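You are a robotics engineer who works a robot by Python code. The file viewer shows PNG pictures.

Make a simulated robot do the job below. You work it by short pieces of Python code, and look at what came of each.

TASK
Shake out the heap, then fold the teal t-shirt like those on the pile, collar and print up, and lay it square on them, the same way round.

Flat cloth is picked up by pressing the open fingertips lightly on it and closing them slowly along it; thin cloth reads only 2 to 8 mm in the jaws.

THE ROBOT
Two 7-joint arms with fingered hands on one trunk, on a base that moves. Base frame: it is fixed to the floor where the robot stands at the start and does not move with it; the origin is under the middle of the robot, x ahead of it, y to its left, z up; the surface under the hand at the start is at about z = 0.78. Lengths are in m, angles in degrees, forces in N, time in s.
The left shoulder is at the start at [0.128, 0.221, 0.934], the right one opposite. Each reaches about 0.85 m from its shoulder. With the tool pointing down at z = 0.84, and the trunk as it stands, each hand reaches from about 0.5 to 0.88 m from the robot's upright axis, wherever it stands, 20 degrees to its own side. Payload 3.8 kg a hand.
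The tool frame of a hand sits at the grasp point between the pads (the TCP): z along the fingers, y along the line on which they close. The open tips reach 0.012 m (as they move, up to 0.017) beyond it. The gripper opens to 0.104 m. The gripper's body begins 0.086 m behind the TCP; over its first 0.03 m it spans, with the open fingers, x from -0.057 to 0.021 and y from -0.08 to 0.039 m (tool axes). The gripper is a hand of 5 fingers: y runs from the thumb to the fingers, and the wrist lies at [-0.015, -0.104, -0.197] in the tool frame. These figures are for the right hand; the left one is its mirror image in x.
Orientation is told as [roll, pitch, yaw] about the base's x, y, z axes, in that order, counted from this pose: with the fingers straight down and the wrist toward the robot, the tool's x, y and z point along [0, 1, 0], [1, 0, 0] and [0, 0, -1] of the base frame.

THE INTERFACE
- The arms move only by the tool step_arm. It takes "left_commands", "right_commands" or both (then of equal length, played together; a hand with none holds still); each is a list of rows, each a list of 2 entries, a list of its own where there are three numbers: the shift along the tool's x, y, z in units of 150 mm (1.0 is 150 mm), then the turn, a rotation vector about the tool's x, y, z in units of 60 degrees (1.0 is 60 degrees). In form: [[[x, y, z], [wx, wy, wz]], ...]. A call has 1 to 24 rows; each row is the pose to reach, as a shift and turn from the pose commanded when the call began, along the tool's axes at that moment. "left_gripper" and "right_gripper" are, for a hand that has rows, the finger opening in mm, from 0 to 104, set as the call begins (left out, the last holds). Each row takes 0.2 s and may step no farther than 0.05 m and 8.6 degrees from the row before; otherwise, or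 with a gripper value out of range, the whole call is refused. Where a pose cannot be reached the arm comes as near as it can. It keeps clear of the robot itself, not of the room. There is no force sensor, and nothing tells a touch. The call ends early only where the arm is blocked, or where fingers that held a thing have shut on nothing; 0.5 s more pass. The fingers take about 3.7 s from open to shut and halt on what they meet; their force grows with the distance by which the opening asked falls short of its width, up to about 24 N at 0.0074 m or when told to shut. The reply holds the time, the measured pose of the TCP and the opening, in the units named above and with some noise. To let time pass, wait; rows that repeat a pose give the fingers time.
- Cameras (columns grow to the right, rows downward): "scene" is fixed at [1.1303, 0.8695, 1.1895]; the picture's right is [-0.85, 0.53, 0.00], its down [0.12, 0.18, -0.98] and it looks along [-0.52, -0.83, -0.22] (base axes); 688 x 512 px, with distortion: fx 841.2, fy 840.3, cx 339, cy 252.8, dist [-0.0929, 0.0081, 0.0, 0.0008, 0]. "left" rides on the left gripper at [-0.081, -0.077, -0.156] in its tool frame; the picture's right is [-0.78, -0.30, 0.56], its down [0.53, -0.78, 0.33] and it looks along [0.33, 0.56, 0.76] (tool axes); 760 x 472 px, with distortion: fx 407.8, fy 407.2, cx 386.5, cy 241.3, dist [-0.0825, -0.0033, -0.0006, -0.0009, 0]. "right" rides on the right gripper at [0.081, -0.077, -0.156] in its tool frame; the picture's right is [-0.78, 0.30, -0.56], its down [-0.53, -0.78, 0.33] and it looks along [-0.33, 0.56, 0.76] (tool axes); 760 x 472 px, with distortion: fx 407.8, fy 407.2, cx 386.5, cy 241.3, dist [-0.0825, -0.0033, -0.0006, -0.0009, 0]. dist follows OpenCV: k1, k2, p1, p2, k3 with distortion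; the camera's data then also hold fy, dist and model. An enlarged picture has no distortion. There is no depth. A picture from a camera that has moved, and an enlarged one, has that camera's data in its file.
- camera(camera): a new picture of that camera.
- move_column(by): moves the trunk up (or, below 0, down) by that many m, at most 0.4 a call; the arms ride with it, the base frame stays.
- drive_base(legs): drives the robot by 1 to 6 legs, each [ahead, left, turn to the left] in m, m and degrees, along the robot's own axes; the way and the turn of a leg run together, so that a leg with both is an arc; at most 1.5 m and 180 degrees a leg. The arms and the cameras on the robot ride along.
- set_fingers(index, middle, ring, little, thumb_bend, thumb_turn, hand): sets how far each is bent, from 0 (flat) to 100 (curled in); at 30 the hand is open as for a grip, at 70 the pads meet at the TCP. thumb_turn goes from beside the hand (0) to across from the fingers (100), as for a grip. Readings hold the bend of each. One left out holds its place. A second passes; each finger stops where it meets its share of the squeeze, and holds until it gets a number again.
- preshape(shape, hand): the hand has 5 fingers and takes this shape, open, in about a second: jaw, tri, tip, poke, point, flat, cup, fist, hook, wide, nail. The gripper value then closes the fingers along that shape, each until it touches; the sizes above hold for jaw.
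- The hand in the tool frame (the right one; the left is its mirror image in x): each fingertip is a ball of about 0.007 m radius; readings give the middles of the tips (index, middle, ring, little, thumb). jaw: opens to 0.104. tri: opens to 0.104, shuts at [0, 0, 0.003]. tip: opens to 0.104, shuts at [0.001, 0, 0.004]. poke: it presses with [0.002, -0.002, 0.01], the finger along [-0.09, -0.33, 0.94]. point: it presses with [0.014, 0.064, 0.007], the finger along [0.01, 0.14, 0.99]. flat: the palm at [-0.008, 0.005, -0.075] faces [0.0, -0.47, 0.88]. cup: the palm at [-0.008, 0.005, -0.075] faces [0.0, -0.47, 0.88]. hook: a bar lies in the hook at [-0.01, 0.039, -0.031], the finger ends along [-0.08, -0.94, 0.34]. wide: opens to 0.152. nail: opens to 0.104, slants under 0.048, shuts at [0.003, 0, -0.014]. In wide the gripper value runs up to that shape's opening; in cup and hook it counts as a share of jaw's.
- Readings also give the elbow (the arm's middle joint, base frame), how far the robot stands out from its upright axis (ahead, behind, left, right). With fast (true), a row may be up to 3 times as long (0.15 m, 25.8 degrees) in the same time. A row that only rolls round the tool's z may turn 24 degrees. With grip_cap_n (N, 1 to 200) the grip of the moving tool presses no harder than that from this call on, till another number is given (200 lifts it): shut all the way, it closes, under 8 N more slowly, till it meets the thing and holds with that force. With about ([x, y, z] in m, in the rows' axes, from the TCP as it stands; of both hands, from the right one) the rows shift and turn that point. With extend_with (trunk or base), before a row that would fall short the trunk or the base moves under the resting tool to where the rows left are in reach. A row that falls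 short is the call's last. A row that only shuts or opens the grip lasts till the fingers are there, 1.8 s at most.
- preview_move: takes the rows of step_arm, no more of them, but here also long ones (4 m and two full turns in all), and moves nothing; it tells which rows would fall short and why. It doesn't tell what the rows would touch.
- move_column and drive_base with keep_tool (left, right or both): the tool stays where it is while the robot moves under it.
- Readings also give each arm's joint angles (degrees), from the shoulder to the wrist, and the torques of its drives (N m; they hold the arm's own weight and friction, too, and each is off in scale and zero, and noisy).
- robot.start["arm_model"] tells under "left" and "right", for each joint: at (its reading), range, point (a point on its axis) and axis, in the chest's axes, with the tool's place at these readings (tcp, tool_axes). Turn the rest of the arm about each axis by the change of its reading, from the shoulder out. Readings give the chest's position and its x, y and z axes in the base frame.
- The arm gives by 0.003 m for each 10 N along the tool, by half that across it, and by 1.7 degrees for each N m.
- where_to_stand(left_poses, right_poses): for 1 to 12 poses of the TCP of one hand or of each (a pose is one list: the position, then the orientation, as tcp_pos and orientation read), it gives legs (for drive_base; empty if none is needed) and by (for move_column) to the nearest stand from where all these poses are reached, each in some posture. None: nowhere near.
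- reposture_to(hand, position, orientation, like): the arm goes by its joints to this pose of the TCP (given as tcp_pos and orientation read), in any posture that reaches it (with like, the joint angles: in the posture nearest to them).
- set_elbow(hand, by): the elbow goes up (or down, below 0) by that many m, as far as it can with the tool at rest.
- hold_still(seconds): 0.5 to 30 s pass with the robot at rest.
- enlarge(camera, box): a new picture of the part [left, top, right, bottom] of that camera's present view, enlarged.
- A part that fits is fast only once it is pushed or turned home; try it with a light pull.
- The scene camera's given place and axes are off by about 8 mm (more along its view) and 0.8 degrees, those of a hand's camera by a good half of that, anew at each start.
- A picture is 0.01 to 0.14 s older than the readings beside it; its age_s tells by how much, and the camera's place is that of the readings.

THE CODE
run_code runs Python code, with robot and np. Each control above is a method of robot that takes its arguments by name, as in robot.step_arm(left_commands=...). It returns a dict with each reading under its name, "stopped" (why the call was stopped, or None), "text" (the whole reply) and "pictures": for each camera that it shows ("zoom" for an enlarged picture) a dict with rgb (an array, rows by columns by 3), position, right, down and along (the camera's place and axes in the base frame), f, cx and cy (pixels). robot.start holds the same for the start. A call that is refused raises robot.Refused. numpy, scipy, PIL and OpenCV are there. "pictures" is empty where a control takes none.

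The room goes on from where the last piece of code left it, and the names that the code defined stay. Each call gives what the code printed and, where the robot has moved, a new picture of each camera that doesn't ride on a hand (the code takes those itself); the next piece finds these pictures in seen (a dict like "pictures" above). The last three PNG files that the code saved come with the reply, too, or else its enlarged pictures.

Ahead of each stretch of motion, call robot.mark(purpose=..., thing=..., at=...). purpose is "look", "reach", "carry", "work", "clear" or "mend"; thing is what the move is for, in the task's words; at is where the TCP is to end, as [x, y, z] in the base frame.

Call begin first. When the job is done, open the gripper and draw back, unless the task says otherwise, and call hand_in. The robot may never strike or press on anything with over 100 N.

Request:
begin()

```text
The code runs in /workdir/runs/start0.
time_s: 0.0
left_tcp_pos: [0.4893, 0.2452, 1.002]
left_orientation: [0.3, 0.1, 0.4]
left_width: 0.1037
left_shape: jaw
left_bend: [30.0, 30.0, 30.0, 30.0, 30.0, 97.0]
left_fingertips: [[-0.0063, 0.0578, 0.0025], [0.0113, 0.0592, 0.0046], [0.0287, 0.0599, 0.0006], [0.0434, 0.0571, -0.0191], [-0.0004, -0.0591, 0.0021]]
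left_joint angles: [149.6, 69.0, -77.7, 117.9, 93.9, -99.9, 49.2]
left_joint torques: [8.28, -3.4, 5.74, -3.85, -0.64, 0.6, -0.01]
left_elbow: [0.2319, 0.4831, 1.0141]
right_tcp_pos: [0.4442, -0.206, 1.0335]
right_orientation: [-0.1, -0.1, -0.6]
right_width: 0.1037
right_shape: jaw
right_bend: [30.0, 30.0, 30.0, 30.0, 30.0, 97.0]
right_fingertips: [[0.0063, 0.0582, 0.0038], [-0.011, 0.0588, 0.0037], [-0.0273, 0.0589, 0.0001], [-0.0434, 0.0567, -0.0187], [-0.0002, -0.0587, 0.0017]]
right_joint angles: [156.9, 63.8, -76.2, 119.6, 101.0, -105.1, 57.9]
right_joint torques: [7.77, -3.52, 5.03, -4.15, -0.72, 0.45, -0.03]
right_elbow: [0.2379, -0.4697, 1.043]
trunk travel left (down, up): [-0.048, 0.408]
robot x, y, heading: [-0.0014, 0.0024, -0.2]
stands out: [0.56, 0.32, 0.55, 0.54]
chest position: [0.0917, 0.0, 0.9505]
chest axes: [[0.908, 0.0, -0.419], [0.0, 1.0, 0.0], [0.419, 0.0, 0.908]]
at 0 s; pictures: scene
```

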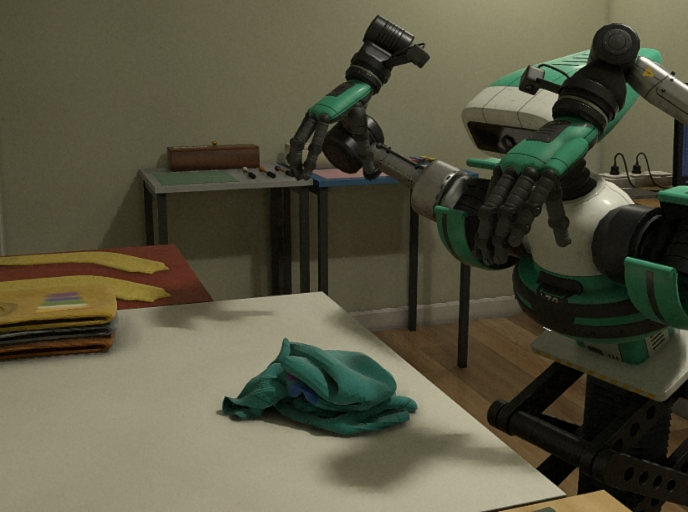

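```python
from PIL import Image
import cv2, json
print(robot.start.keys())
def save(p,name):
    Image.fromarray(p['rgb']).save(name)
L=robot.camera(camera='left'); R=robot.camera(camera='right')
print(L['text'])
pl=L['pictures']['left']; pr=R['pictures']['right']
save(pl,'l.png'); save(pr,'r.png')
for p in (pl,pr,robot.start['pictures']['scene']):
    print({k:v for k,v in p.items() if k!='rgb'})
print(robot.start['arm_model'])
```

```text
dict_keys(['stopped', 'text', 'time_s', 'left_tcp_pos', 'left_orientation', 'left_width', 'left_shape', 'left_bend', 'left_fingertips', 'left_joint angles', 'left_joint torques', 'left_elbow', 'right_tcp_pos', 'right_orientation', 'right_width', 'right_shape', 'right_bend', 'right_fingertips', 'right_joint angles', 'right_joint torques', 'right_elbow', 'trunk travel left (down, up)', 'robot x, y, heading', 'stands out', 'chest position', 'chest axes', 'pictures', 'arm_model'])
taken
{'position': array([0.4117, 0.1626, 1.1566]), 'right': array([-0.2922, -0.7741, -0.5616]), 'down': array([-0.781 ,  0.5321, -0.327 ]), 'along': array([ 0.5519,  0.343 , -0.76  ]), 'f': 407.8, 'cx': 386.5, 'cy': 241.3, 'fy': 407.2, 'dist': array([-0.0825, -0.0033, -0.0006, -0.0009,  0.    ]), 'model': 'radial', 'age_s': 0.04}
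{'position': array([ 0.3682, -0.1239,  1.1891]), 'right': array([ 0.2865, -0.7793,  0.5574]), 'down': array([-0.7827, -0.526 , -0.333 ]), 'along': array([ 0.5526, -0.3408, -0.7606]), 'f': 407.8, 'cx': 386.5, 'cy': 241.3, 'fy': 407.2, 'dist': array([-0.0825, -0.0033, -0.0006, -0.0009,  0.    ]), 'model': 'radial', 'age_s': 0.024}
{'position': array([1.1303, 0.8695, 1.1895]), 'right': array([-0.846 ,  0.5332,  0.    ]), 'down': array([ 0.1165,  0.1848, -0.9759]), 'along': array([-0.5203, -0.8256, -0.2184]), 'f': 841.2, 'cx': 339.0, 'cy': 252.8, 'fy': 840.3, 'dist': array([-0.0929,  0.0081,  0.    ,  0.0008,  0.    ]), 'model': 'radial', 'age_s': 0.098}
{'left': {'at': [149.62, 69.04, -77.67, 117.91, 93.94, -99.93, 49.24], 'range': [[-66.0, 170.0], [-23.0, 147.0], [-147.0, 147.0], [2.0, 144.0], [-164.0, 164.0], [-115.0, 115.0], [-172.0, 172.0]], 'point': [[0.0396, 0.1521, 0.0001], [0.0396, 0.2211, 0.0001], [0.0554, 0.3029, 0.0272], [0.1006, 0.4835, 0.1167], [0.1259, 0.4247, 0.2051], [0.1616, 0.2584, 0.3492], [0.21, 0.2589, 0.3232]], 'axis': [[0.0, -1.0, 0.0], [-0.8629, 0.0, 0.5054], [-0.1808, -0.9338, -0.3086], [0.9438, -0.0763, -0.3217], [-0.16, 0.746, -0.6465], [-0.3534, -0.6548, -0.6681], [-0.8803, -0.0089, 0.4744]], 'slides': [False, False, False, False, False, False, False], 'tcp': [0.339, 0.2452, 0.2136], 'tool_axes': [[-0.009, 1.0, 0.002], [0.9086, 0.0074, 0.4175], [0.4175, 0.0056, -0.9087]]}, 'right': {'at': [156.9, 63.78, -76.23, 119.61, 101.03, -105.08, 57.92], 'range': [[-66.0, 170.0], [-23.0, 147.0], [-147.0, 147.0], [2.0, 144.0], [-164.0, 164.0], [-115.0, 115.0], [-172.0, 172.0]], 'point': [[0.0396, -0.1521, 0.0001], [0.0396, -0.2211, 0.0001], [0.0548, -0.2997, 0.0357], [0.0938, -0.4704, 0.1453], [0.1022, -0.4015, 0.2294], [0.1069, -0.2194, 0.3581], [0.1554, -0.2199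, 0.3322]], 'axis': [[0.0, -1.0, 0.0], [0.92, 0.0, -0.392], [0.1732, -0.8971, 0.4065], [-0.9772, -0.1052, 0.1843], [0.021, 0.8163, 0.5772], [0.3942, -0.5373, 0.7456], [0.8817, -0.0078, -0.4717]], 'slides': [False, False, False, False, False, False, False], 'tcp': [0.2848, -0.2059, 0.2231], 'tool_axes': [[0.0103, 0.9999, 0.0029], [0.9073, -0.0106, 0.4203], [0.4203, -0.0017, -0.9074]]}}
at 0 s; pictures: l.png, r.png
```

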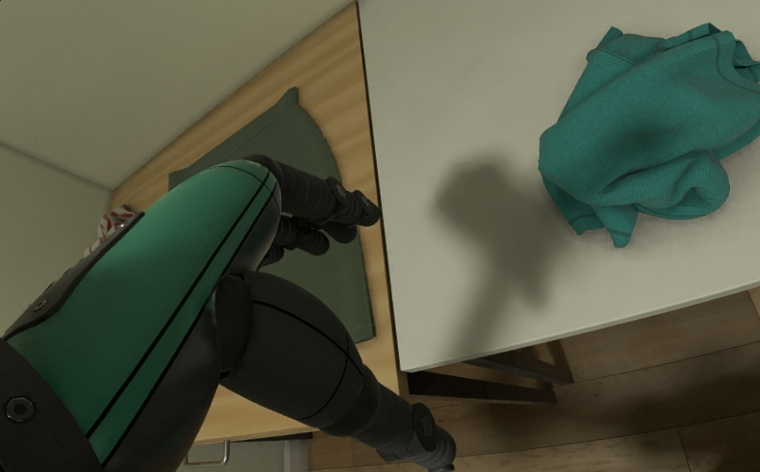

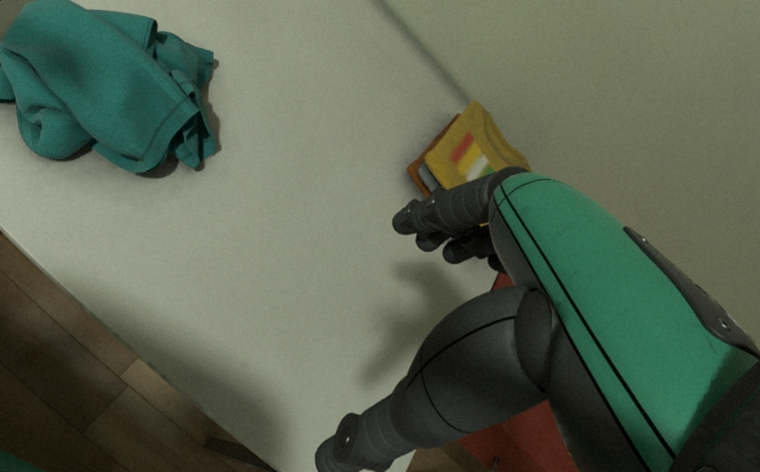

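```python
def proj(p,P):
    P=np.asarray(P,float); d=P-p['position']
    x=d@p['right']; y=d@p['down']; z=d@p['along']
    x=x/z; y=y/z
    k=p.get('dist')
    if k is not None:
        r2=x*x+y*y; rad=1+k[0]*r2+k[1]*r2*r2+k[4]*r2**3
        xd=x*rad+2*k[2]*x*y+k[3]*(r2+2*x*x); yd=y*rad+k[2]*(r2+2*y*y)+2*k[3]*x*y
        bad=(r2>2.2)|(z<=0)
    else:
        xd,yd=x,y; bad=z<=0
    u=p['f']*xd+p['cx']; v=p.get('fy',p['f'])*yd+p['cy']
    u=np.where(bad,-1e4,u); v=np.where(bad,-1e4,v)
    return np.stack([u,v],-1)
def ray(p,u,v):
    K=np.array([[p['f'],0,p['cx']],[0,p.get('fy',p['f']),p['cy']],[0,0,1]])
    k=p.get('dist'); k=np.zeros(5) if k is None else np.array(k,float)
    xy=cv2.undistortPointsIter(np.array([[[u,v]]],float),K,k,None,None,(3,50,1e-9))[0,0]
    d=xy[0]*p['right']+xy[1]*p['down']+p['along']
    return d/np.linalg.norm(d)
def hit(p,u,v,z=0.78):
    d=ray(p,u,v); t=(z-p['position'][2])/d[2]
    return p['position']+t*d
def tri(*obs):
    A=np.zeros((3,3)); b=np.zeros(3)
    for p,u,v in obs:
        d=ray(p,u,v); M=np.eye(3)-np.outer(d,d); A+=M; b+=M@p['position']
    X=np.linalg.solve(A,b)
    err=[np.linalg.norm(np.cross(X-p['position'],ray(p,u,v))) for p,u,v in obs]
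    return X.round(4),np.round(err,4)
def top(p,xr=(0.25,1.25),yr=(-0.7,0.6),z=0.78,res=0.0013,grid=0.1,gain=1.3):
    xs=np.arange(xr[1],xr[0],-res); ys=np.arange(yr[1],yr[0],-res)
    X,Y=np.meshgrid(xs,ys,indexing='ij')
    uv=proj(p,np.stack([X,Y,np.full_like(X,z)],-1)).astype(np.float32)
    im=cv2.remap(p['rgb'],uv[...,0],uv[...,1],cv2.INTER_CUBIC)
    im=np.clip(im.astype(float)*gain,0,255).astype(np.uint8)
    if grid:
        ov=im.copy()
        for x in np.arange(np.ceil(xr[0]/grid)*grid,xr[1],grid):
            r=int(round((xr[1]-x)/res)); cv2.line(ov,(0,r),(im.shape[1],r),(255,255,255),1); cv2.putText(im,'%.2f'%x,(2,r-2),0,0.4,(255,255,0),1);cv2.putText(ov,'%.2f'%x,(2,r-2),0,0.4,(255,255,0),1)
        for y in np.arange(np.ceil(yr[0]/grid)*grid,yr[1],grid):
            c=int(round((yr[1]-y)/res)); cv2.line(ov,(c,0),(c,im.shape[0]),(255,255,255),1); cv2.putText(im,'%.2f'%y,(c+2,12),0,0.4,(255,255,0),1);cv2.putText(ov,'%.2f'%y,(c+2,12),0,0.4,(255,255,0),1)
        im=cv2.addWeighted(im,0.75,ov,0.25,0)
    return im
def sv(im,name): Image.fromarray(im).save(name)
ps=robot.start['pictures']['scene']
sv(top(pl),'tl.png'); sv(top(pr),'tr.png'); sv(top(ps),'ts.png')
```

```text
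at 0 s; pictures: tl.png, tr.png, ts.png
```

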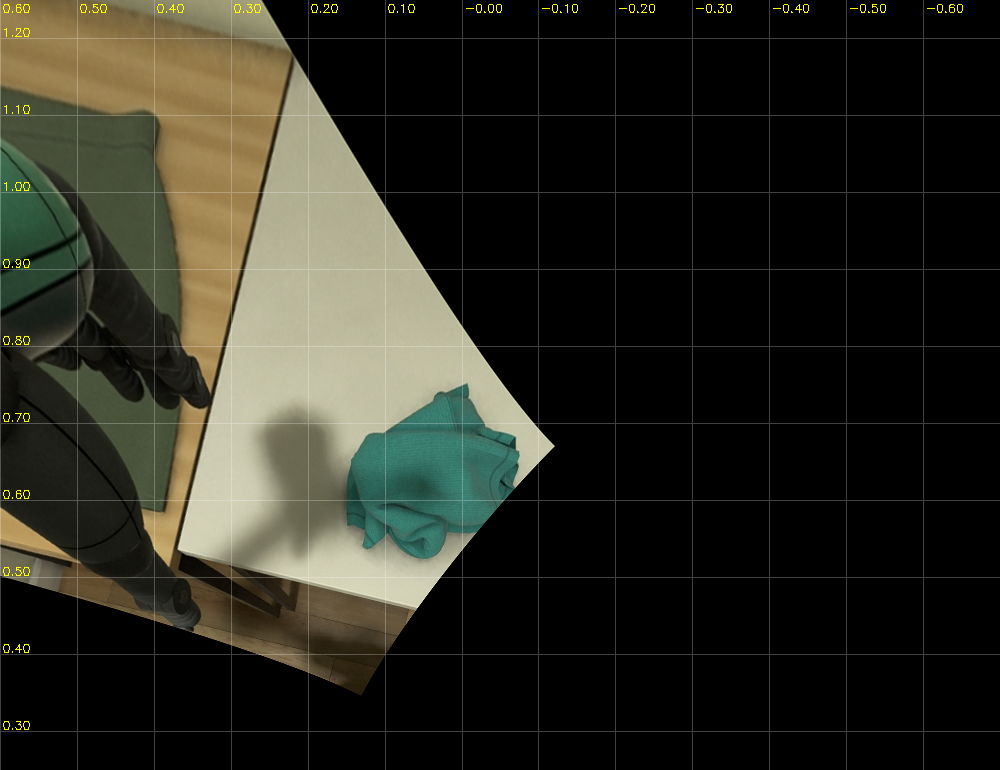

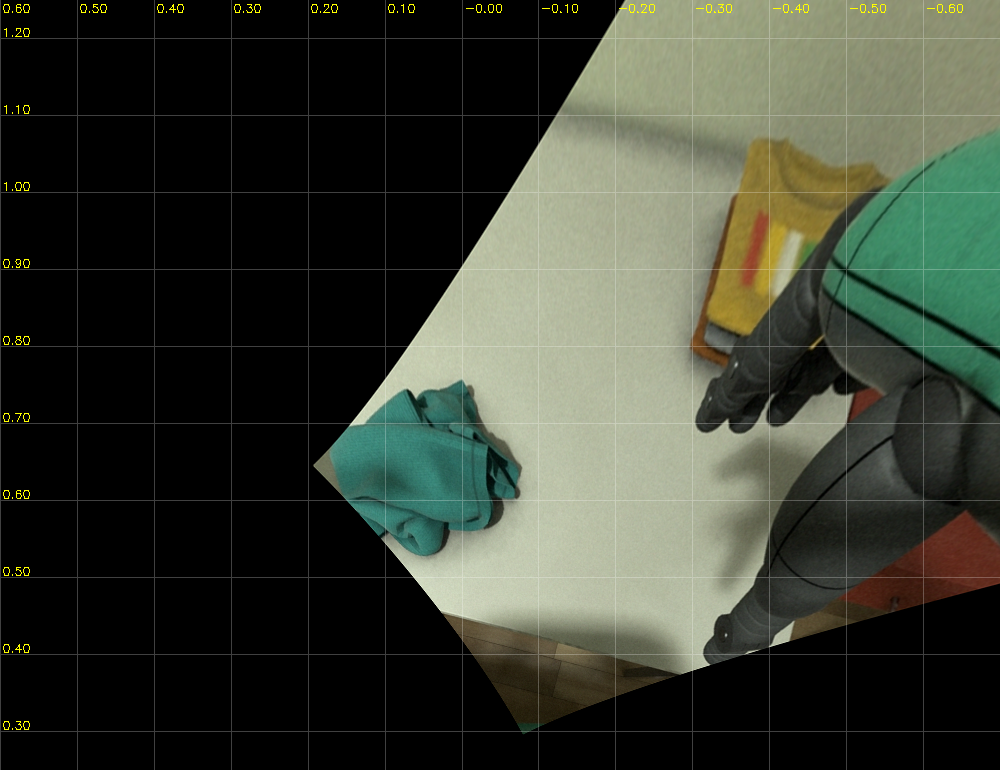

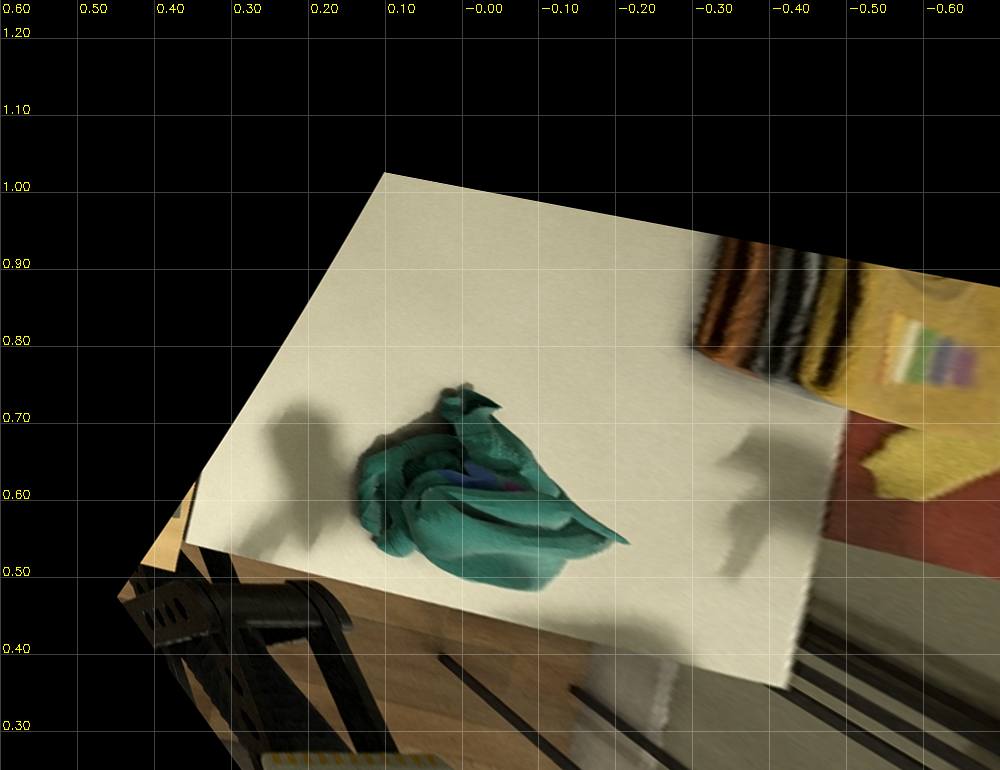

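```python
z1=robot.enlarge(camera='scene',box=[0,250,160,370])['pictures']['zoom']
z2=robot.enlarge(camera='scene',box=[205,310,435,460])['pictures']['zoom']
z3=robot.enlarge(camera='right',box=[390,85,550,215])['pictures']['zoom']
print(z1['rgb'].shape,{k:v for k,v in z1.items() if k!='rgb'})
```

```text
(510, 688, 3) {'position': array([1.1303, 0.8695, 1.1895]), 'right': array([-0.846 ,  0.5332,  0.    ]), 'down': array([ 0.1165,  0.1848, -0.9759]), 'along': array([-0.5203, -0.8256, -0.2184]), 'f': 3497.8, 'cx': 1435.9, 'cy': 12.3, 'age_s': 0.098}
at 0 s; pictures: 004_zoom.png, 005_zoom.png, 006_zoom.png
```

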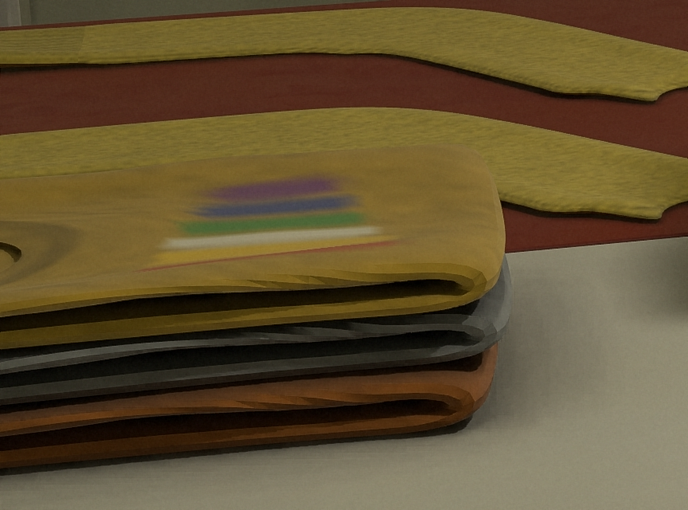

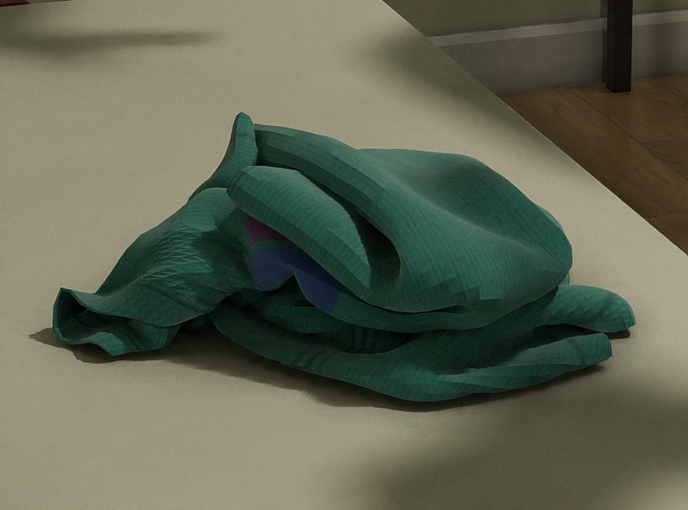

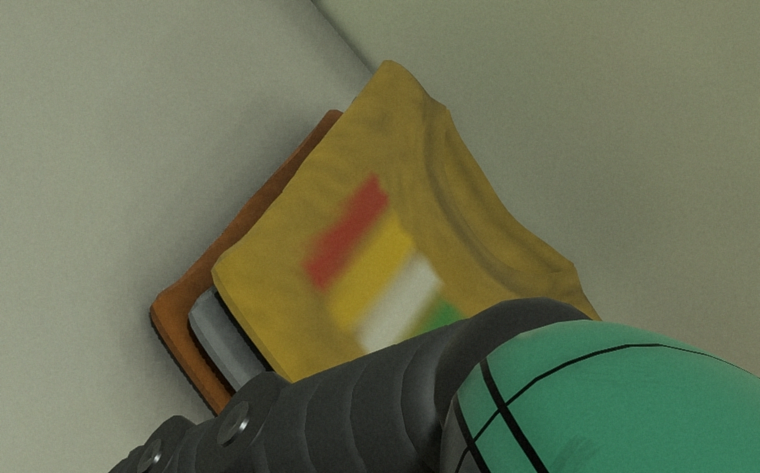

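```python
zl=robot.enlarge(camera='left',box=[500,10,760,260])['pictures']['zoom']
zr=robot.enlarge(camera='right',box=[0,0,250,190])['pictures']['zoom']
def br(im,g=1.6,s=1.0):
    im=np.clip(im.astype(float)*g,0,255).astype(np.uint8)
    if s!=1: im=cv2.resize(im,None,fx=s,fy=s,interpolation=cv2.INTER_CUBIC)
    return im
sv(br(zl['rgb'],1.6,2),'a.png'); sv(br(zr['rgb'],1.8,2),'b.png'); sv(br(z2['rgb'],2,1.5),'c.png')
print(zl['rgb'].shape,zr['rgb'].shape)
```

```text
(473, 760, 3) (473, 760, 3)
at 0 s; pictures: a.png, b.png, c.png
```

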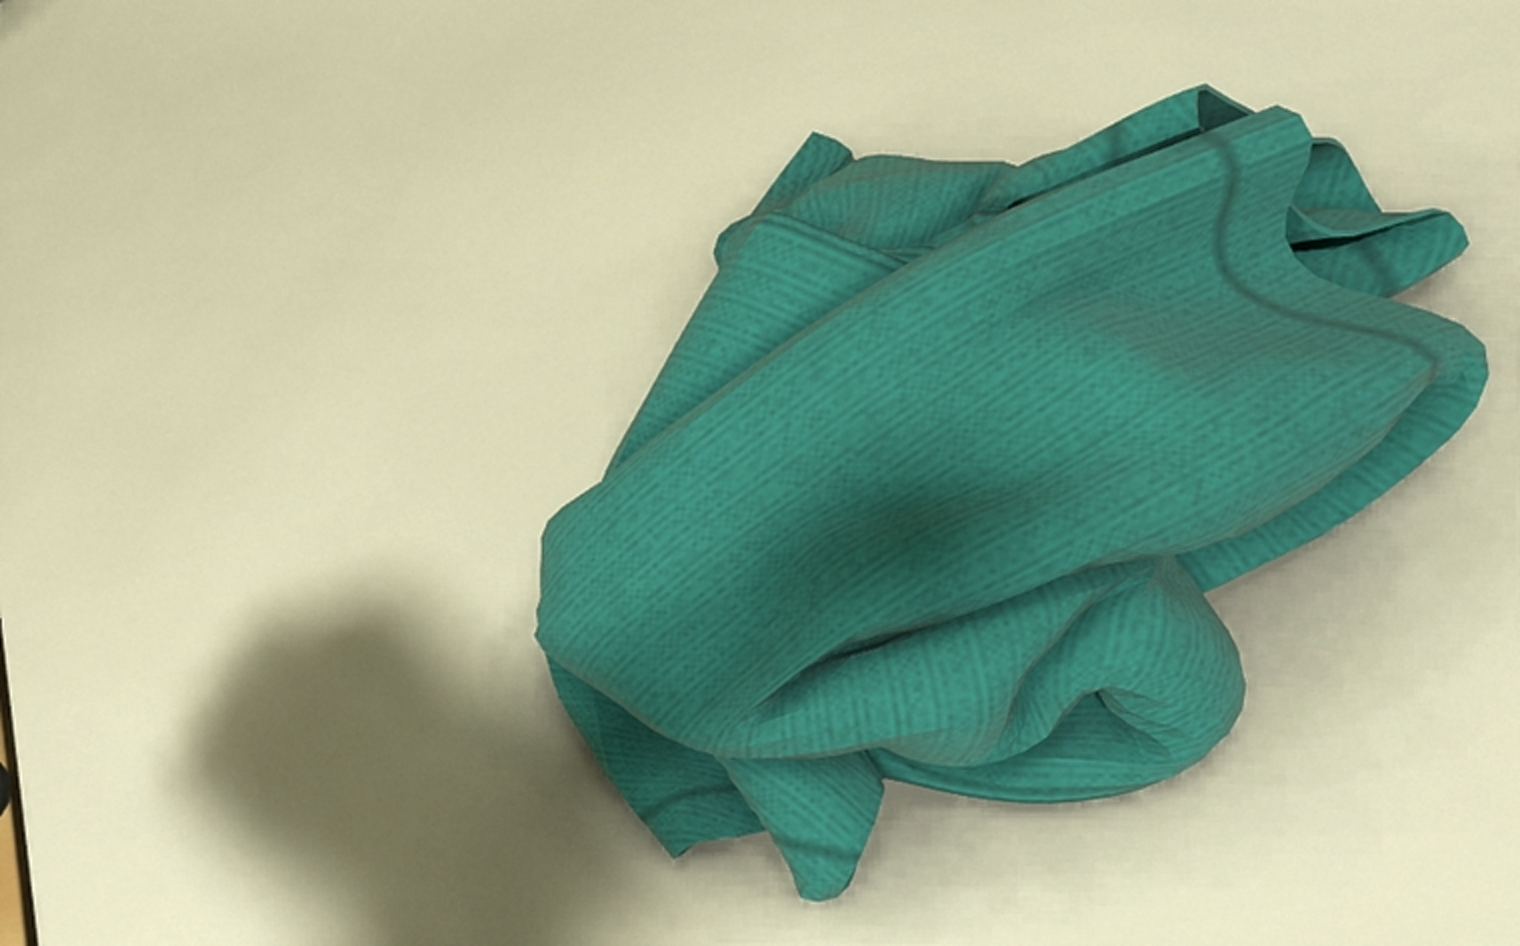

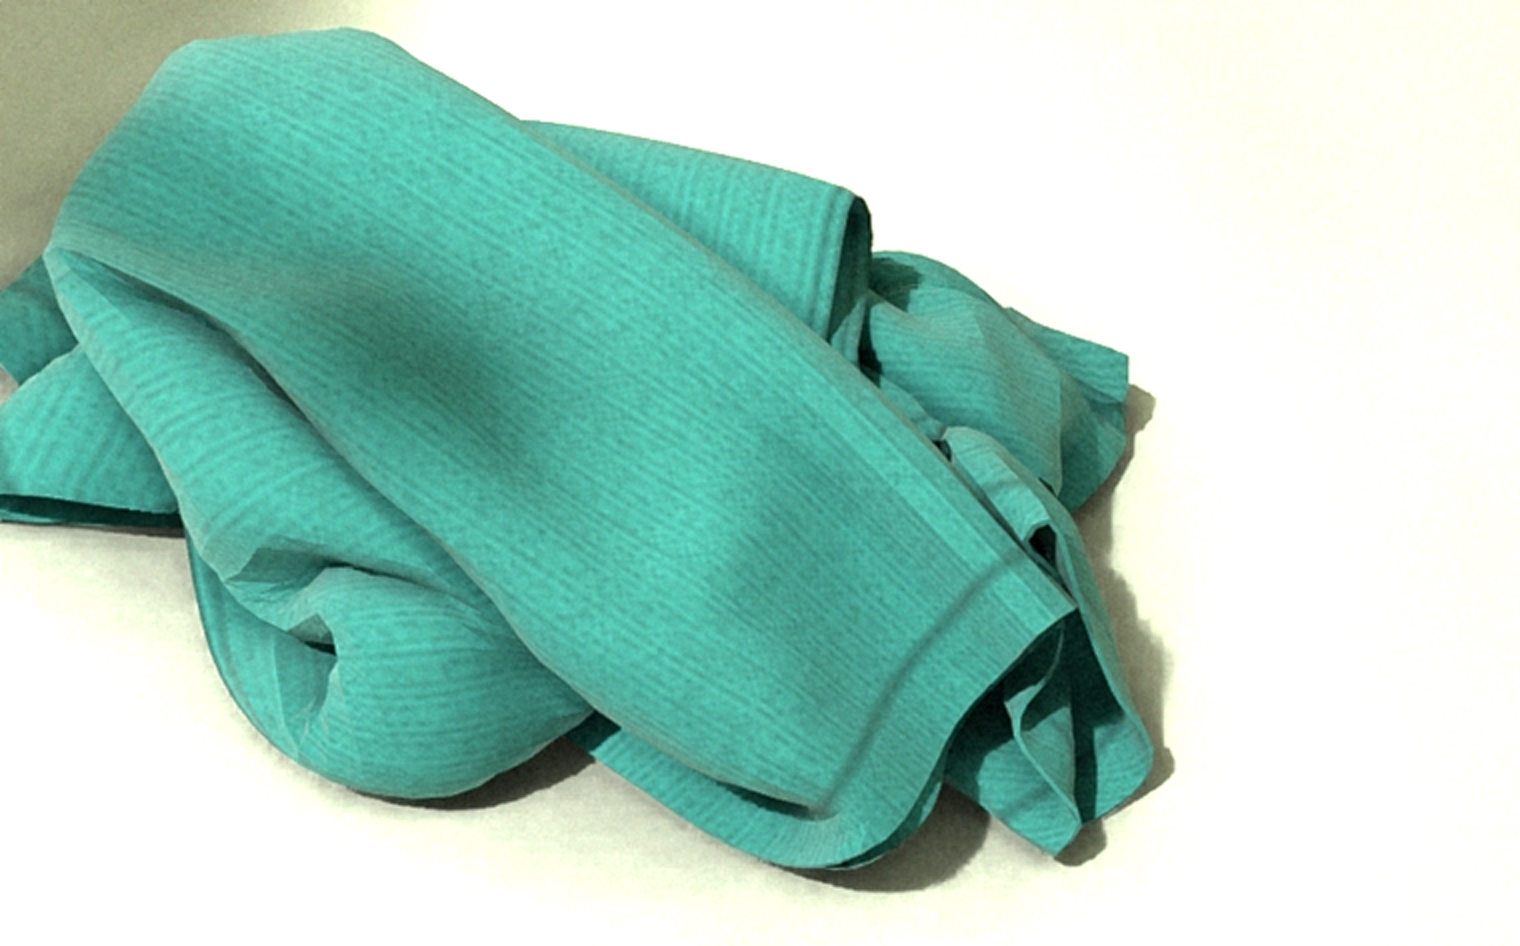

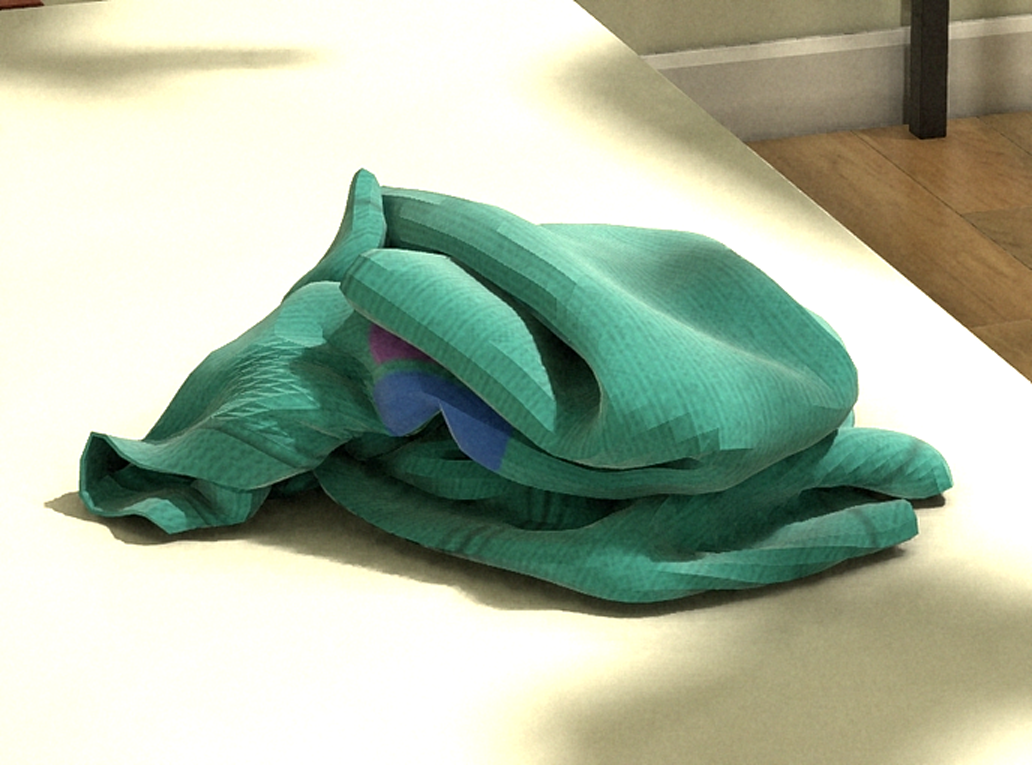

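```python
from scipy.spatial.transform import Rotation as Rot, Slerp
np.set_printoptions(precision=4,suppress=True,linewidth=160)
A=lambda u,v:(zl,u/2,v/2); B=lambda u,v:(zr,u/2,v/2); C=lambda u,v:(z2,u/1.5,v/1.5)
print('top corner',tri(A(1280,108),B(1075,605)), tri(A(1280,108),B(1075,605),C(385,190)))
print('spike',tri(A(1205,87),B(1040,520)),tri(A(1205,87),C(362,170)))
print('low hem tip',tri(A(1466,245),B(1060,855)))
print('hem bend',tri(A(1435,365),B(815,810)))
print('hem under',tri(A(1205,590),B(570,740)))
print('far sleeve',tri(A(815,133),B(1128,357)),tri(A(815,133),B(1128,357),C(92,433)))
print('tube',tri(A(720,240),B(850,190)),tri(A(720,240),B(850,190),C(342,285)))
print('left tip',tri(A(820,900),C(948,485)),tri(A(680,855),C(915,525)))
print('corner',tri((pl,401,371),(ps,566,497)))
for u,v in [(401,371),(760,286),(357,2)]: print(hit(pl,u,v))
for u,v in [(0,229),(280,471),(375,0),(465,100)]: print(hit(pr,u,v))
for u,v in [(566,497),(323,292),(213,302)]: print(hit(ps,u,v))
# pile
print('pile red near end',tri((z3,318,288),(z1,385,243)))
print('pile red far end',tri((z3,375,178),(z1,145,268)))
print('pile top near-left',tri((z3,213,270),(z1,485,280)))
print('pile bottom near-left',tri((z3,152,312),(z1,480,410)))
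```

```text
top corner (array([ 0.6328, -0.0447,  0.8281]), array([0.0024, 0.0024])) (array([ 0.6289, -0.0441,  0.8346]), array([0.0042, 0.0026, 0.0022]))
spike (array([ 0.6373, -0.0311,  0.8432]), array([0.0013, 0.0013])) (array([ 0.639 , -0.0338,  0.8445]), array([0.0042, 0.0042]))
low hem tip (array([ 0.6026, -0.0694,  0.7793]), array([0.0011, 0.0011]))
hem bend (array([ 0.5656, -0.0295,  0.8078]), array([0.001, 0.001]))
hem under (array([0.5588, 0.0199, 0.7844]), array([0.0014, 0.0014]))
far sleeve (array([ 0.7455, -0.0039,  0.7885]), array([0.0019, 0.0019])) (array([ 0.7401, -0.0043,  0.7963]), array([0.0047, 0.0017, 0.0035]))
tube (array([0.6963, 0.0488, 0.8304]), array([0.0014, 0.0014])) (array([0.6888, 0.0466, 0.8422]), array([0.0066, 0.0029, 0.0059]))
left tip (array([0.5414, 0.1221, 0.7825]), array([0.0066, 0.0066])) (array([0.5692, 0.1433, 0.7854]), array([0.006, 0.006]))
corner (array([0.5405, 0.3649, 0.7781]), array([0.0072, 0.0072]))
[0.5352 0.3694 0.78  ]
[0.4565 0.0598 0.78  ]
[1.1695 0.2192 0.78  ]
[0.4541 0.0263 0.78  ]
[ 0.3746 -0.2858  0.78  ]
[ 1.0981 -0.1218  0.78  ]
[ 1.0444 -0.3596  0.78  ]
[0.5498 0.3637 0.78  ]
[ 0.3565 -0.4138  0.78  ]
[ 0.5564 -0.4597  0.78  ]
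pile red near end (array([ 0.8086, -0.3405,  0.8372]), array([0.001, 0.001]))
pile red far end (array([ 0.8886, -0.3516,  0.8385]), array([0.0003, 0.0003]))
pile top near-left (array([ 0.786 , -0.2967,  0.8305]), array([0.0018, 0.0018]))
pile bottom near-left (array([ 0.7917, -0.2968,  0.7852]), array([0.0001, 0.0001]))
at 0 s; pictures: none, as the robot has not moved
```

```python
from scipy.optimize import least_squares
R0=np.array([[0,1,0],[1,0,0],[0,0,-1.]]).T
def Rof(rpy): return Rot.from_euler('xyz',rpy,degrees=True).as_matrix()@R0
def rpyof(R): return Rot.from_matrix(R@R0.T).as_euler('xyz',degrees=True)
AM=robot.start['arm_model']
st=robot.start
def fk(h,q):
    m=AM[h]; R=np.eye(3); t=np.zeros(3); pts=[]
    for i in range(7):
        a=np.array(m['axis'][i]); a/=np.linalg.norm(a); p=np.array(m['point'][i])
        pts.append(R@p+t)
        Ri=Rot.from_rotvec(a*np.radians(q[i]-m['at'][i])).as_matrix()
        t=R@(p-Ri@p)+t; R=R@Ri
    return R@np.array(m['tcp'])+t, R@np.array(m['tool_axes']).T, np.array(pts)
def chest(s): return np.array(s['chest position']), np.array(s['chest axes']).T
def ik(h,P,R,ch,q0=None):
    c,Rc=ch; p=Rc.T@(np.array(P)-c); Rt=Rc.T@R
    m=AM[h]; lo,hi=np.array(m['range']).T
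    q0=np.clip(np.array(m['at'] if q0 is None else q0,float),lo+2.1,hi-2.1)
    def f(q):
        t,Rr,_=fk(h,q)
        return np.r_[(t-p)*100,Rot.from_matrix(Rr@Rt.T).as_rotvec()*20,(q-q0)*0.0005]
    r=least_squares(f,q0,bounds=(lo+2,hi-2),max_nfev=60)
    e=r.fun
    return r.x,np.linalg.norm(e[:3])/100,np.degrees(np.linalg.norm(e[3:6])/20)
c,Rc=chest(st)
for h in ('left','right'):
    t,R,pts=fk(h,st[h+'_joint angles']); print(c+Rc@t,rpyof(Rc@R)); print(c+pts@Rc.T)
TH=np.radians(-13.6); TO=np.array([0.535,0.369]); TU=np.array([np.cos(TH),np.sin(TH)]); TV=np.array([-np.sin(TH),np.cos(TH)])
def W(u,v,z): return np.r_[TO+u*TU+v*TV,z]
def T(P): d=np.array(P[:2])-TO; return np.array([d@TU,d@TV,P[2] if len(P)>2 else 0])
print('robot in table frame',T([0,0,0]),'heap',T([0.63,-0.04,0.83]),'pile',T([0.786,-0.297,0.83]),'scene cam',T(ps['position']))
for z in (1.2,1.3,1.4,1.5):
  for pit in (-30,-60,-90):
    print(z,pit,robot.where_to_stand(right_poses=[[0.62,-0.1,z,0,pit,0]])['text'][:200])
```

```text
[0.4893 0.2451 1.0022] [0.3679 0.0918 0.3777]
[[0.1277 0.1521 0.934 ]
 [0.1277 0.2211 0.934 ]
 [0.1535 0.3029 0.952 ]
 [0.2321 0.4834 1.0144]
 [0.2922 0.4246 1.084 ]
 [0.385  0.2582 1.1997]
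 [0.4181 0.2587 1.1558]]
[ 0.4438 -0.2061  1.0339] [-0.098  -0.1232 -0.6278]
[[ 0.1277 -0.1521  0.934 ]
 [ 0.1277 -0.2211  0.934 ]
 [ 0.1564 -0.2997  0.9599]
 [ 0.2377 -0.4705  1.0431]
 [ 0.2805 -0.4016  1.116 ]
 [ 0.3387 -0.2196  1.231 ]
 [ 0.3719 -0.2201  1.1872]]
robot in table frame [-0.4332 -0.4845  0.    ] heap [ 0.1885 -0.3752  0.83  ] pile [ 0.4006 -0.5883  0.83  ] scene cam [0.4609 0.6264 1.1895]
1.2 -30 legs: []
by: 0.0
1.2 -60 legs: []
by: 0.0
1.2 -90 legs: []
by: 0.0
1.3 -30 legs: []
by: 0.2
1.3 -60 legs: []
by: 0.0
1.3 -90 legs: []
by: 0.0
1.4 -30 legs: []
by: 0.3
1.4 -60 legs: []
by: 0.1
1.4 -90 legs: []
by: 0.0
1.5 -30 legs: []
by: 0.4
1.5 -60 legs: []
by: 0.2
1.5 -90 legs: []
by: 0.1
at 0 s; pictures: scene
```

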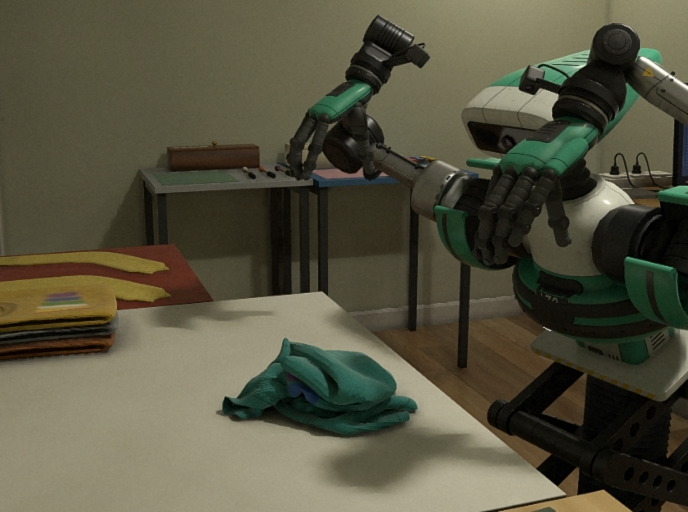

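```python
def show(s):
    print({k:s[k] for k in ('stopped','time_s','robot x, y, heading','trunk travel left (down, up)','chest position') if k in s})
    for h in ('left','right'):
        print(h,s[h+'_tcp_pos'],s[h+'_orientation'],'w',s[h+'_width'],'q',s[h+'_joint angles'])
robot.mark(purpose='reach',thing='teal t-shirt',at=[0.63,-0.04,0.83])
st=robot.drive_base(legs=[[0.04,0.118,-13.4]]); show(st)
st=robot.move_column(by=0.15); show(st); print(st['chest axes'],st['stands out'])
def cams():
    global pl,pr,ps
    pl=robot.camera(camera='left')['pictures']['left']; pr=robot.camera(camera='right')['pictures']['right']; ps=robot.camera(camera='scene')['pictures']['scene']
cams(); save(pl,'l.png'); save(pr,'r.png')
```

```text
{'stopped': None, 'time_s': 1.7, 'robot x, y, heading': [0.0583, 0.1126, -13.2], 'trunk travel left (down, up)': [-0.048, 0.408], 'chest position': [0.1439, 0.0943, 0.9505]}
left [0.5871, 0.2421, 1.0012] [0.3, 0.2, -12.8] w 0.1037 q [149.6, 69.0, -77.7, 117.9, 93.9, -99.9, 49.2]
right [0.4399, -0.1865, 1.0335] [-0.1, 0.0, -13.8] w 0.1037 q [156.9, 63.8, -76.2, 119.6, 101.0, -105.1, 57.9]
{'stopped': None, 'time_s': 4.1, 'robot x, y, heading': [0.0582, 0.1127, -13.2], 'trunk travel left (down, up)': [-0.198, 0.258], 'chest position': [0.075, 0.11, 1.1247]}
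left [0.5879, 0.2418, 1.15] [0.2, 0.2, -12.7] w 0.1037 q [97.4, 57.3, -45.0, 111.1, 73.9, -106.6, 43.5]
right [0.4408, -0.1879, 1.1815] [0.0, -0.1, -13.8] w 0.1037 q [105.4, 53.9, -46.4, 115.4, 79.7, -112.9, 52.9]
[[0.9585, -0.2253, -0.1748], [0.2289, 0.9735, -0.0001], [0.1702, -0.0399, 0.9846]] [0.57, 0.36, 0.53, 0.52]
at 4 s; pictures: scene, l.png, r.png
```

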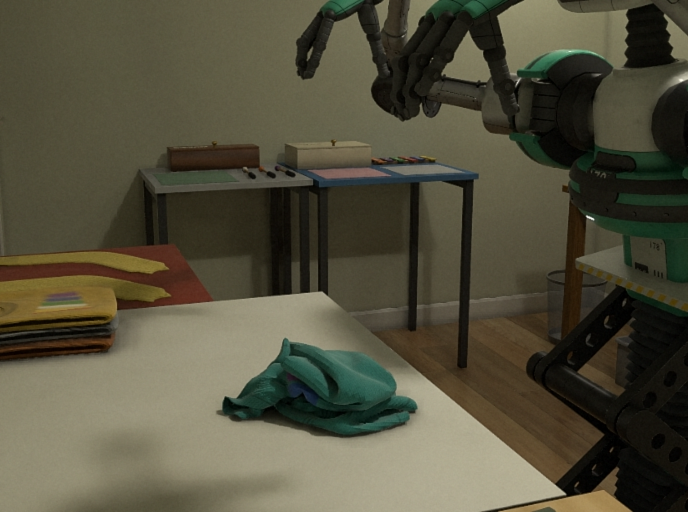

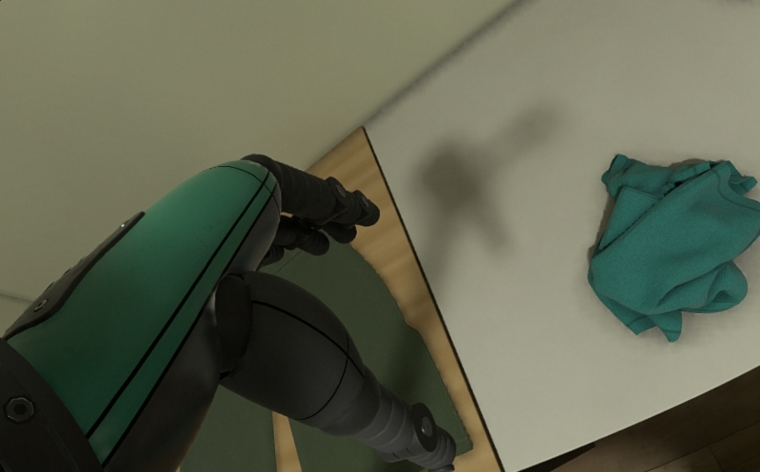

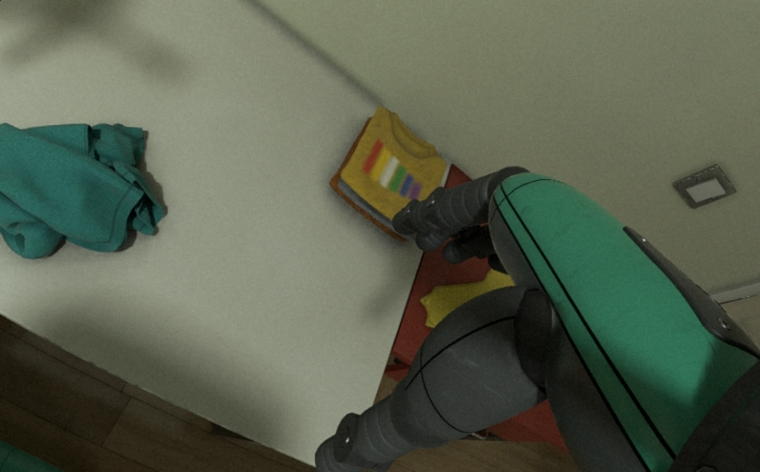

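```python
def ttop(p,ur=(-0.05,0.7),vr=(-0.85,0.05),z=0.78,res=0.001,grid=0.05,gain=1.4):
    us=np.arange(ur[1],ur[0],-res); vs=np.arange(vr[1],vr[0],-res)
    U,V=np.meshgrid(us,vs,indexing='ij')
    XY=TO+U[...,None]*TU+V[...,None]*TV
    uv=proj(p,np.concatenate([XY,np.full(U.shape+(1,),z)],-1)).astype(np.float32)
    im=cv2.remap(p['rgb'],uv[...,0],uv[...,1],cv2.INTER_CUBIC)
    im=np.clip(im.astype(float)*gain,0,255).astype(np.uint8)
    if grid:
        ov=im.copy()
        for x in np.arange(np.ceil(ur[0]/grid-1e-6)*grid,ur[1],grid):
            r=int(round((ur[1]-x)/res)); cv2.line(ov,(0,r),(im.shape[1],r),(255,255,255),1)
            for i in (im,ov): cv2.putText(i,'%.2f'%x,(2,r-2),0,0.4,(255,40,40),1)
        for y in np.arange(np.ceil(vr[0]/grid-1e-6)*grid,vr[1],grid):
            c=int(round((vr[1]-y)/res)); cv2.line(ov,(c,0),(c,im.shape[0]),(255,255,255),1)
            for i in (im,ov): cv2.putText(i,'%.2f'%y,(c+2,12),0,0.4,(255,40,40),1)
        im=cv2.addWeighted(im,0.78,ov,0.22,0)
    return im
def zoom(cam,box): return robot.enlarge(camera=cam,box=[int(b) for b in box])['pictures']['zoom']
zp=zoom('right',[300,95,480,250])
sv(ttop(zp,(0.33,0.7),(-0.86,-0.52),z=0.837,res=0.0004,gain=1.7),'a.png')
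zr2=zoom('right',[60,140,200,260]); sv(br(zr2['rgb'],1.9,1.6),'b.png')
zl2=zoom('left',[660,140,760,240]); sv(br(zl2['rgb'],1.9,1.6),'c.png')
```

```text
at 4 s; pictures: a.png, b.png, c.png
```

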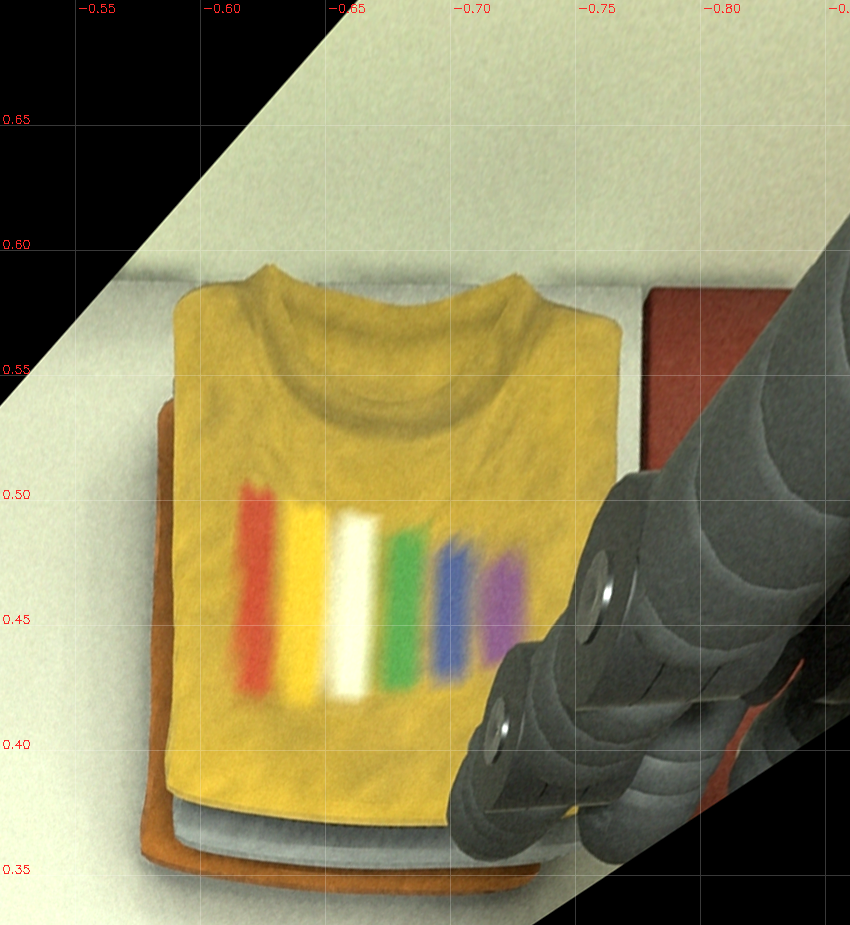

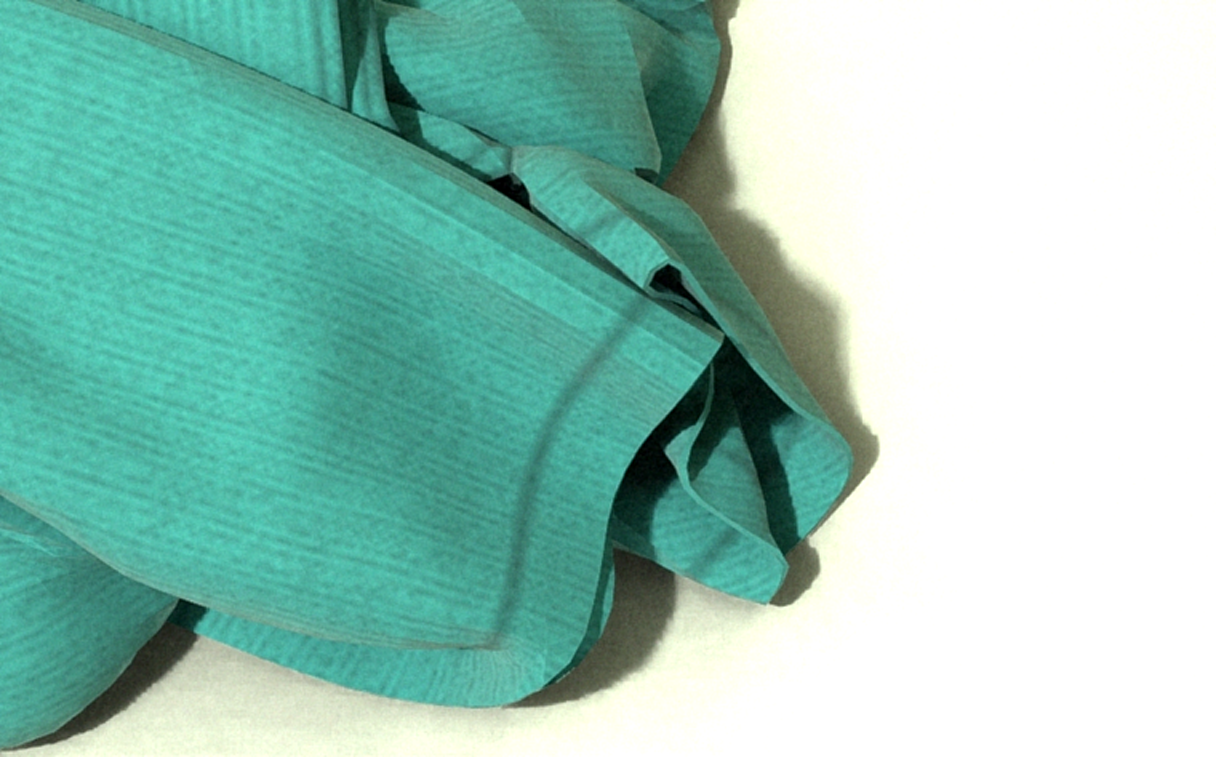

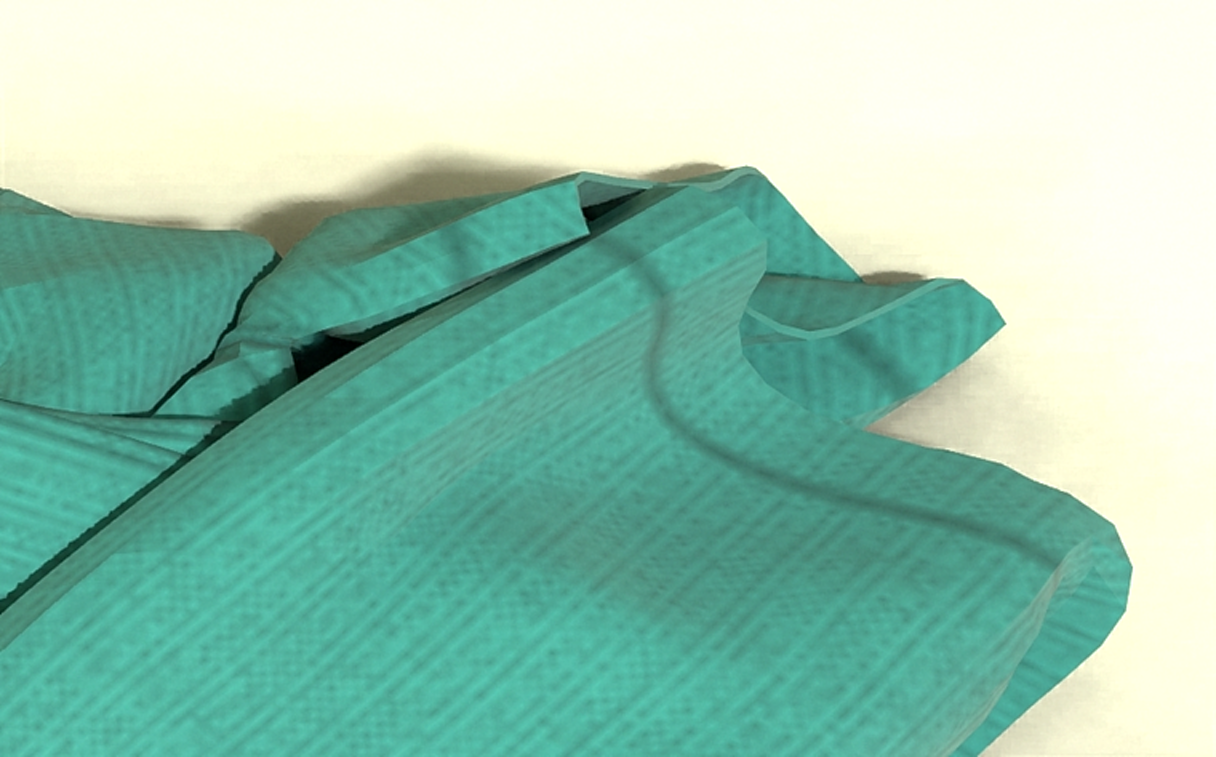

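```python
def dens(pts,n=8):
    pts=np.array(pts,float); return np.vstack([np.linspace(a,b,n,endpoint=False) for a,b in zip(pts[:-1],pts[1:])]+[pts[-1:]])
def curve(p1,c1,p2,c2,s1=1,s2=1):
    c2=dens(c2)
    for u,v in c1:
        res=[tri((p1,u/s1,v/s1),(p2,a/s2,b/s2)) for a,b in c2]
        i=int(np.argmin([r[1][0] for r in res])); print((u,v),c2[i].round(),T(res[i][0]),res[i][1][0])
print('top hem edge')
curve(zr2,[(722,340),(680,400),(640,445),(612,500),(605,560),(590,630),(545,688)],zl2,[(690,185),(738,208),(765,240),(765,275),(740,320),(750,365),(800,405),(865,430),(1000,465),(1110,525),(1132,570)],1.6,1.6)
print('stitch')
curve(zr2,[(635,305),(600,350),(545,420),(522,500),(515,580),(495,640)],zl2,[(595,237),(640,260),(662,305),(652,370),(675,425),(740,470),(900,510),(1055,560)],1.6,1.6)
f=lambda a,b,c,d:(T(tri((zr2,a/1.6,b/1.6),(zl2,c/1.6,d/1.6))[0]),tri((zr2,a/1.6,b/1.6),(zl2,c/1.6,d/1.6))[1])
print('spike',f(668,263,580,175),f(647,287,588,232)); print('low tip',f(770,603,1005,322),f(786,565,962,280),f(685,480,815,338),f(850,455,750,168))
print('stitch near A',f(600,350,662,305))
```

```text
top hem edge
(722, 340) [690. 185.] [ 0.1934 -0.3802  0.8172] 0.0014
(680, 400) [765. 240.] [ 0.1799 -0.3815  0.8156] 0.0001
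(640, 445) [744. 337.] [ 0.1752 -0.3777  0.796 ] 0.0
(612, 500) [800. 405.] [ 0.1649 -0.3789  0.7878] 0.0002
(605, 560) [899. 439.] [ 0.1542 -0.3849  0.7857] 0.0001
(590, 630) [1028.  480.] [ 0.1402 -0.3914  0.7864] 0.0004
(545, 688) [1126.  559.] [ 0.1249 -0.392   0.7868] 0.0002
stitch
(635, 305) [595. 237.] [ 0.1902 -0.3653  0.8216] 0.0001
(600, 350) [656. 294.] [ 0.1789 -0.3658  0.8199] 0.0
(545, 420) [672. 418.] [ 0.1685 -0.3626  0.7995] 0.0002
(522, 500) [780. 480.] [ 0.1542 -0.3679  0.7938] 0.0002
(515, 580) [939. 522.] [ 0.1385 -0.3769  0.7955] 0.0001
(495, 640) [1055.  560.] [ 0.1258 -0.3818  0.7983] 0.0003
spike (array([ 0.1966, -0.3666,  0.831 ]), array([0.0006, 0.0006])) (array([ 0.1924, -0.365 ,  0.8231]), array([0.0015, 0.0015]))
low tip (array([ 0.1683, -0.4119,  0.7688]), array([0.0007, 0.0007])) (array([ 0.1754, -0.4104,  0.7743]), array([0.0008, 0.0008])) (array([ 0.1744, -0.3868,  0.7886]), array([0.0018, 0.0018])) (array([ 0.2082, -0.4056,  0.7685]), array([0., 0.]))
stitch near A (array([ 0.1782, -0.3657,  0.8193]), array([0.0009, 0.0009]))
at 4 s; pictures: none, as the robot has not moved
```

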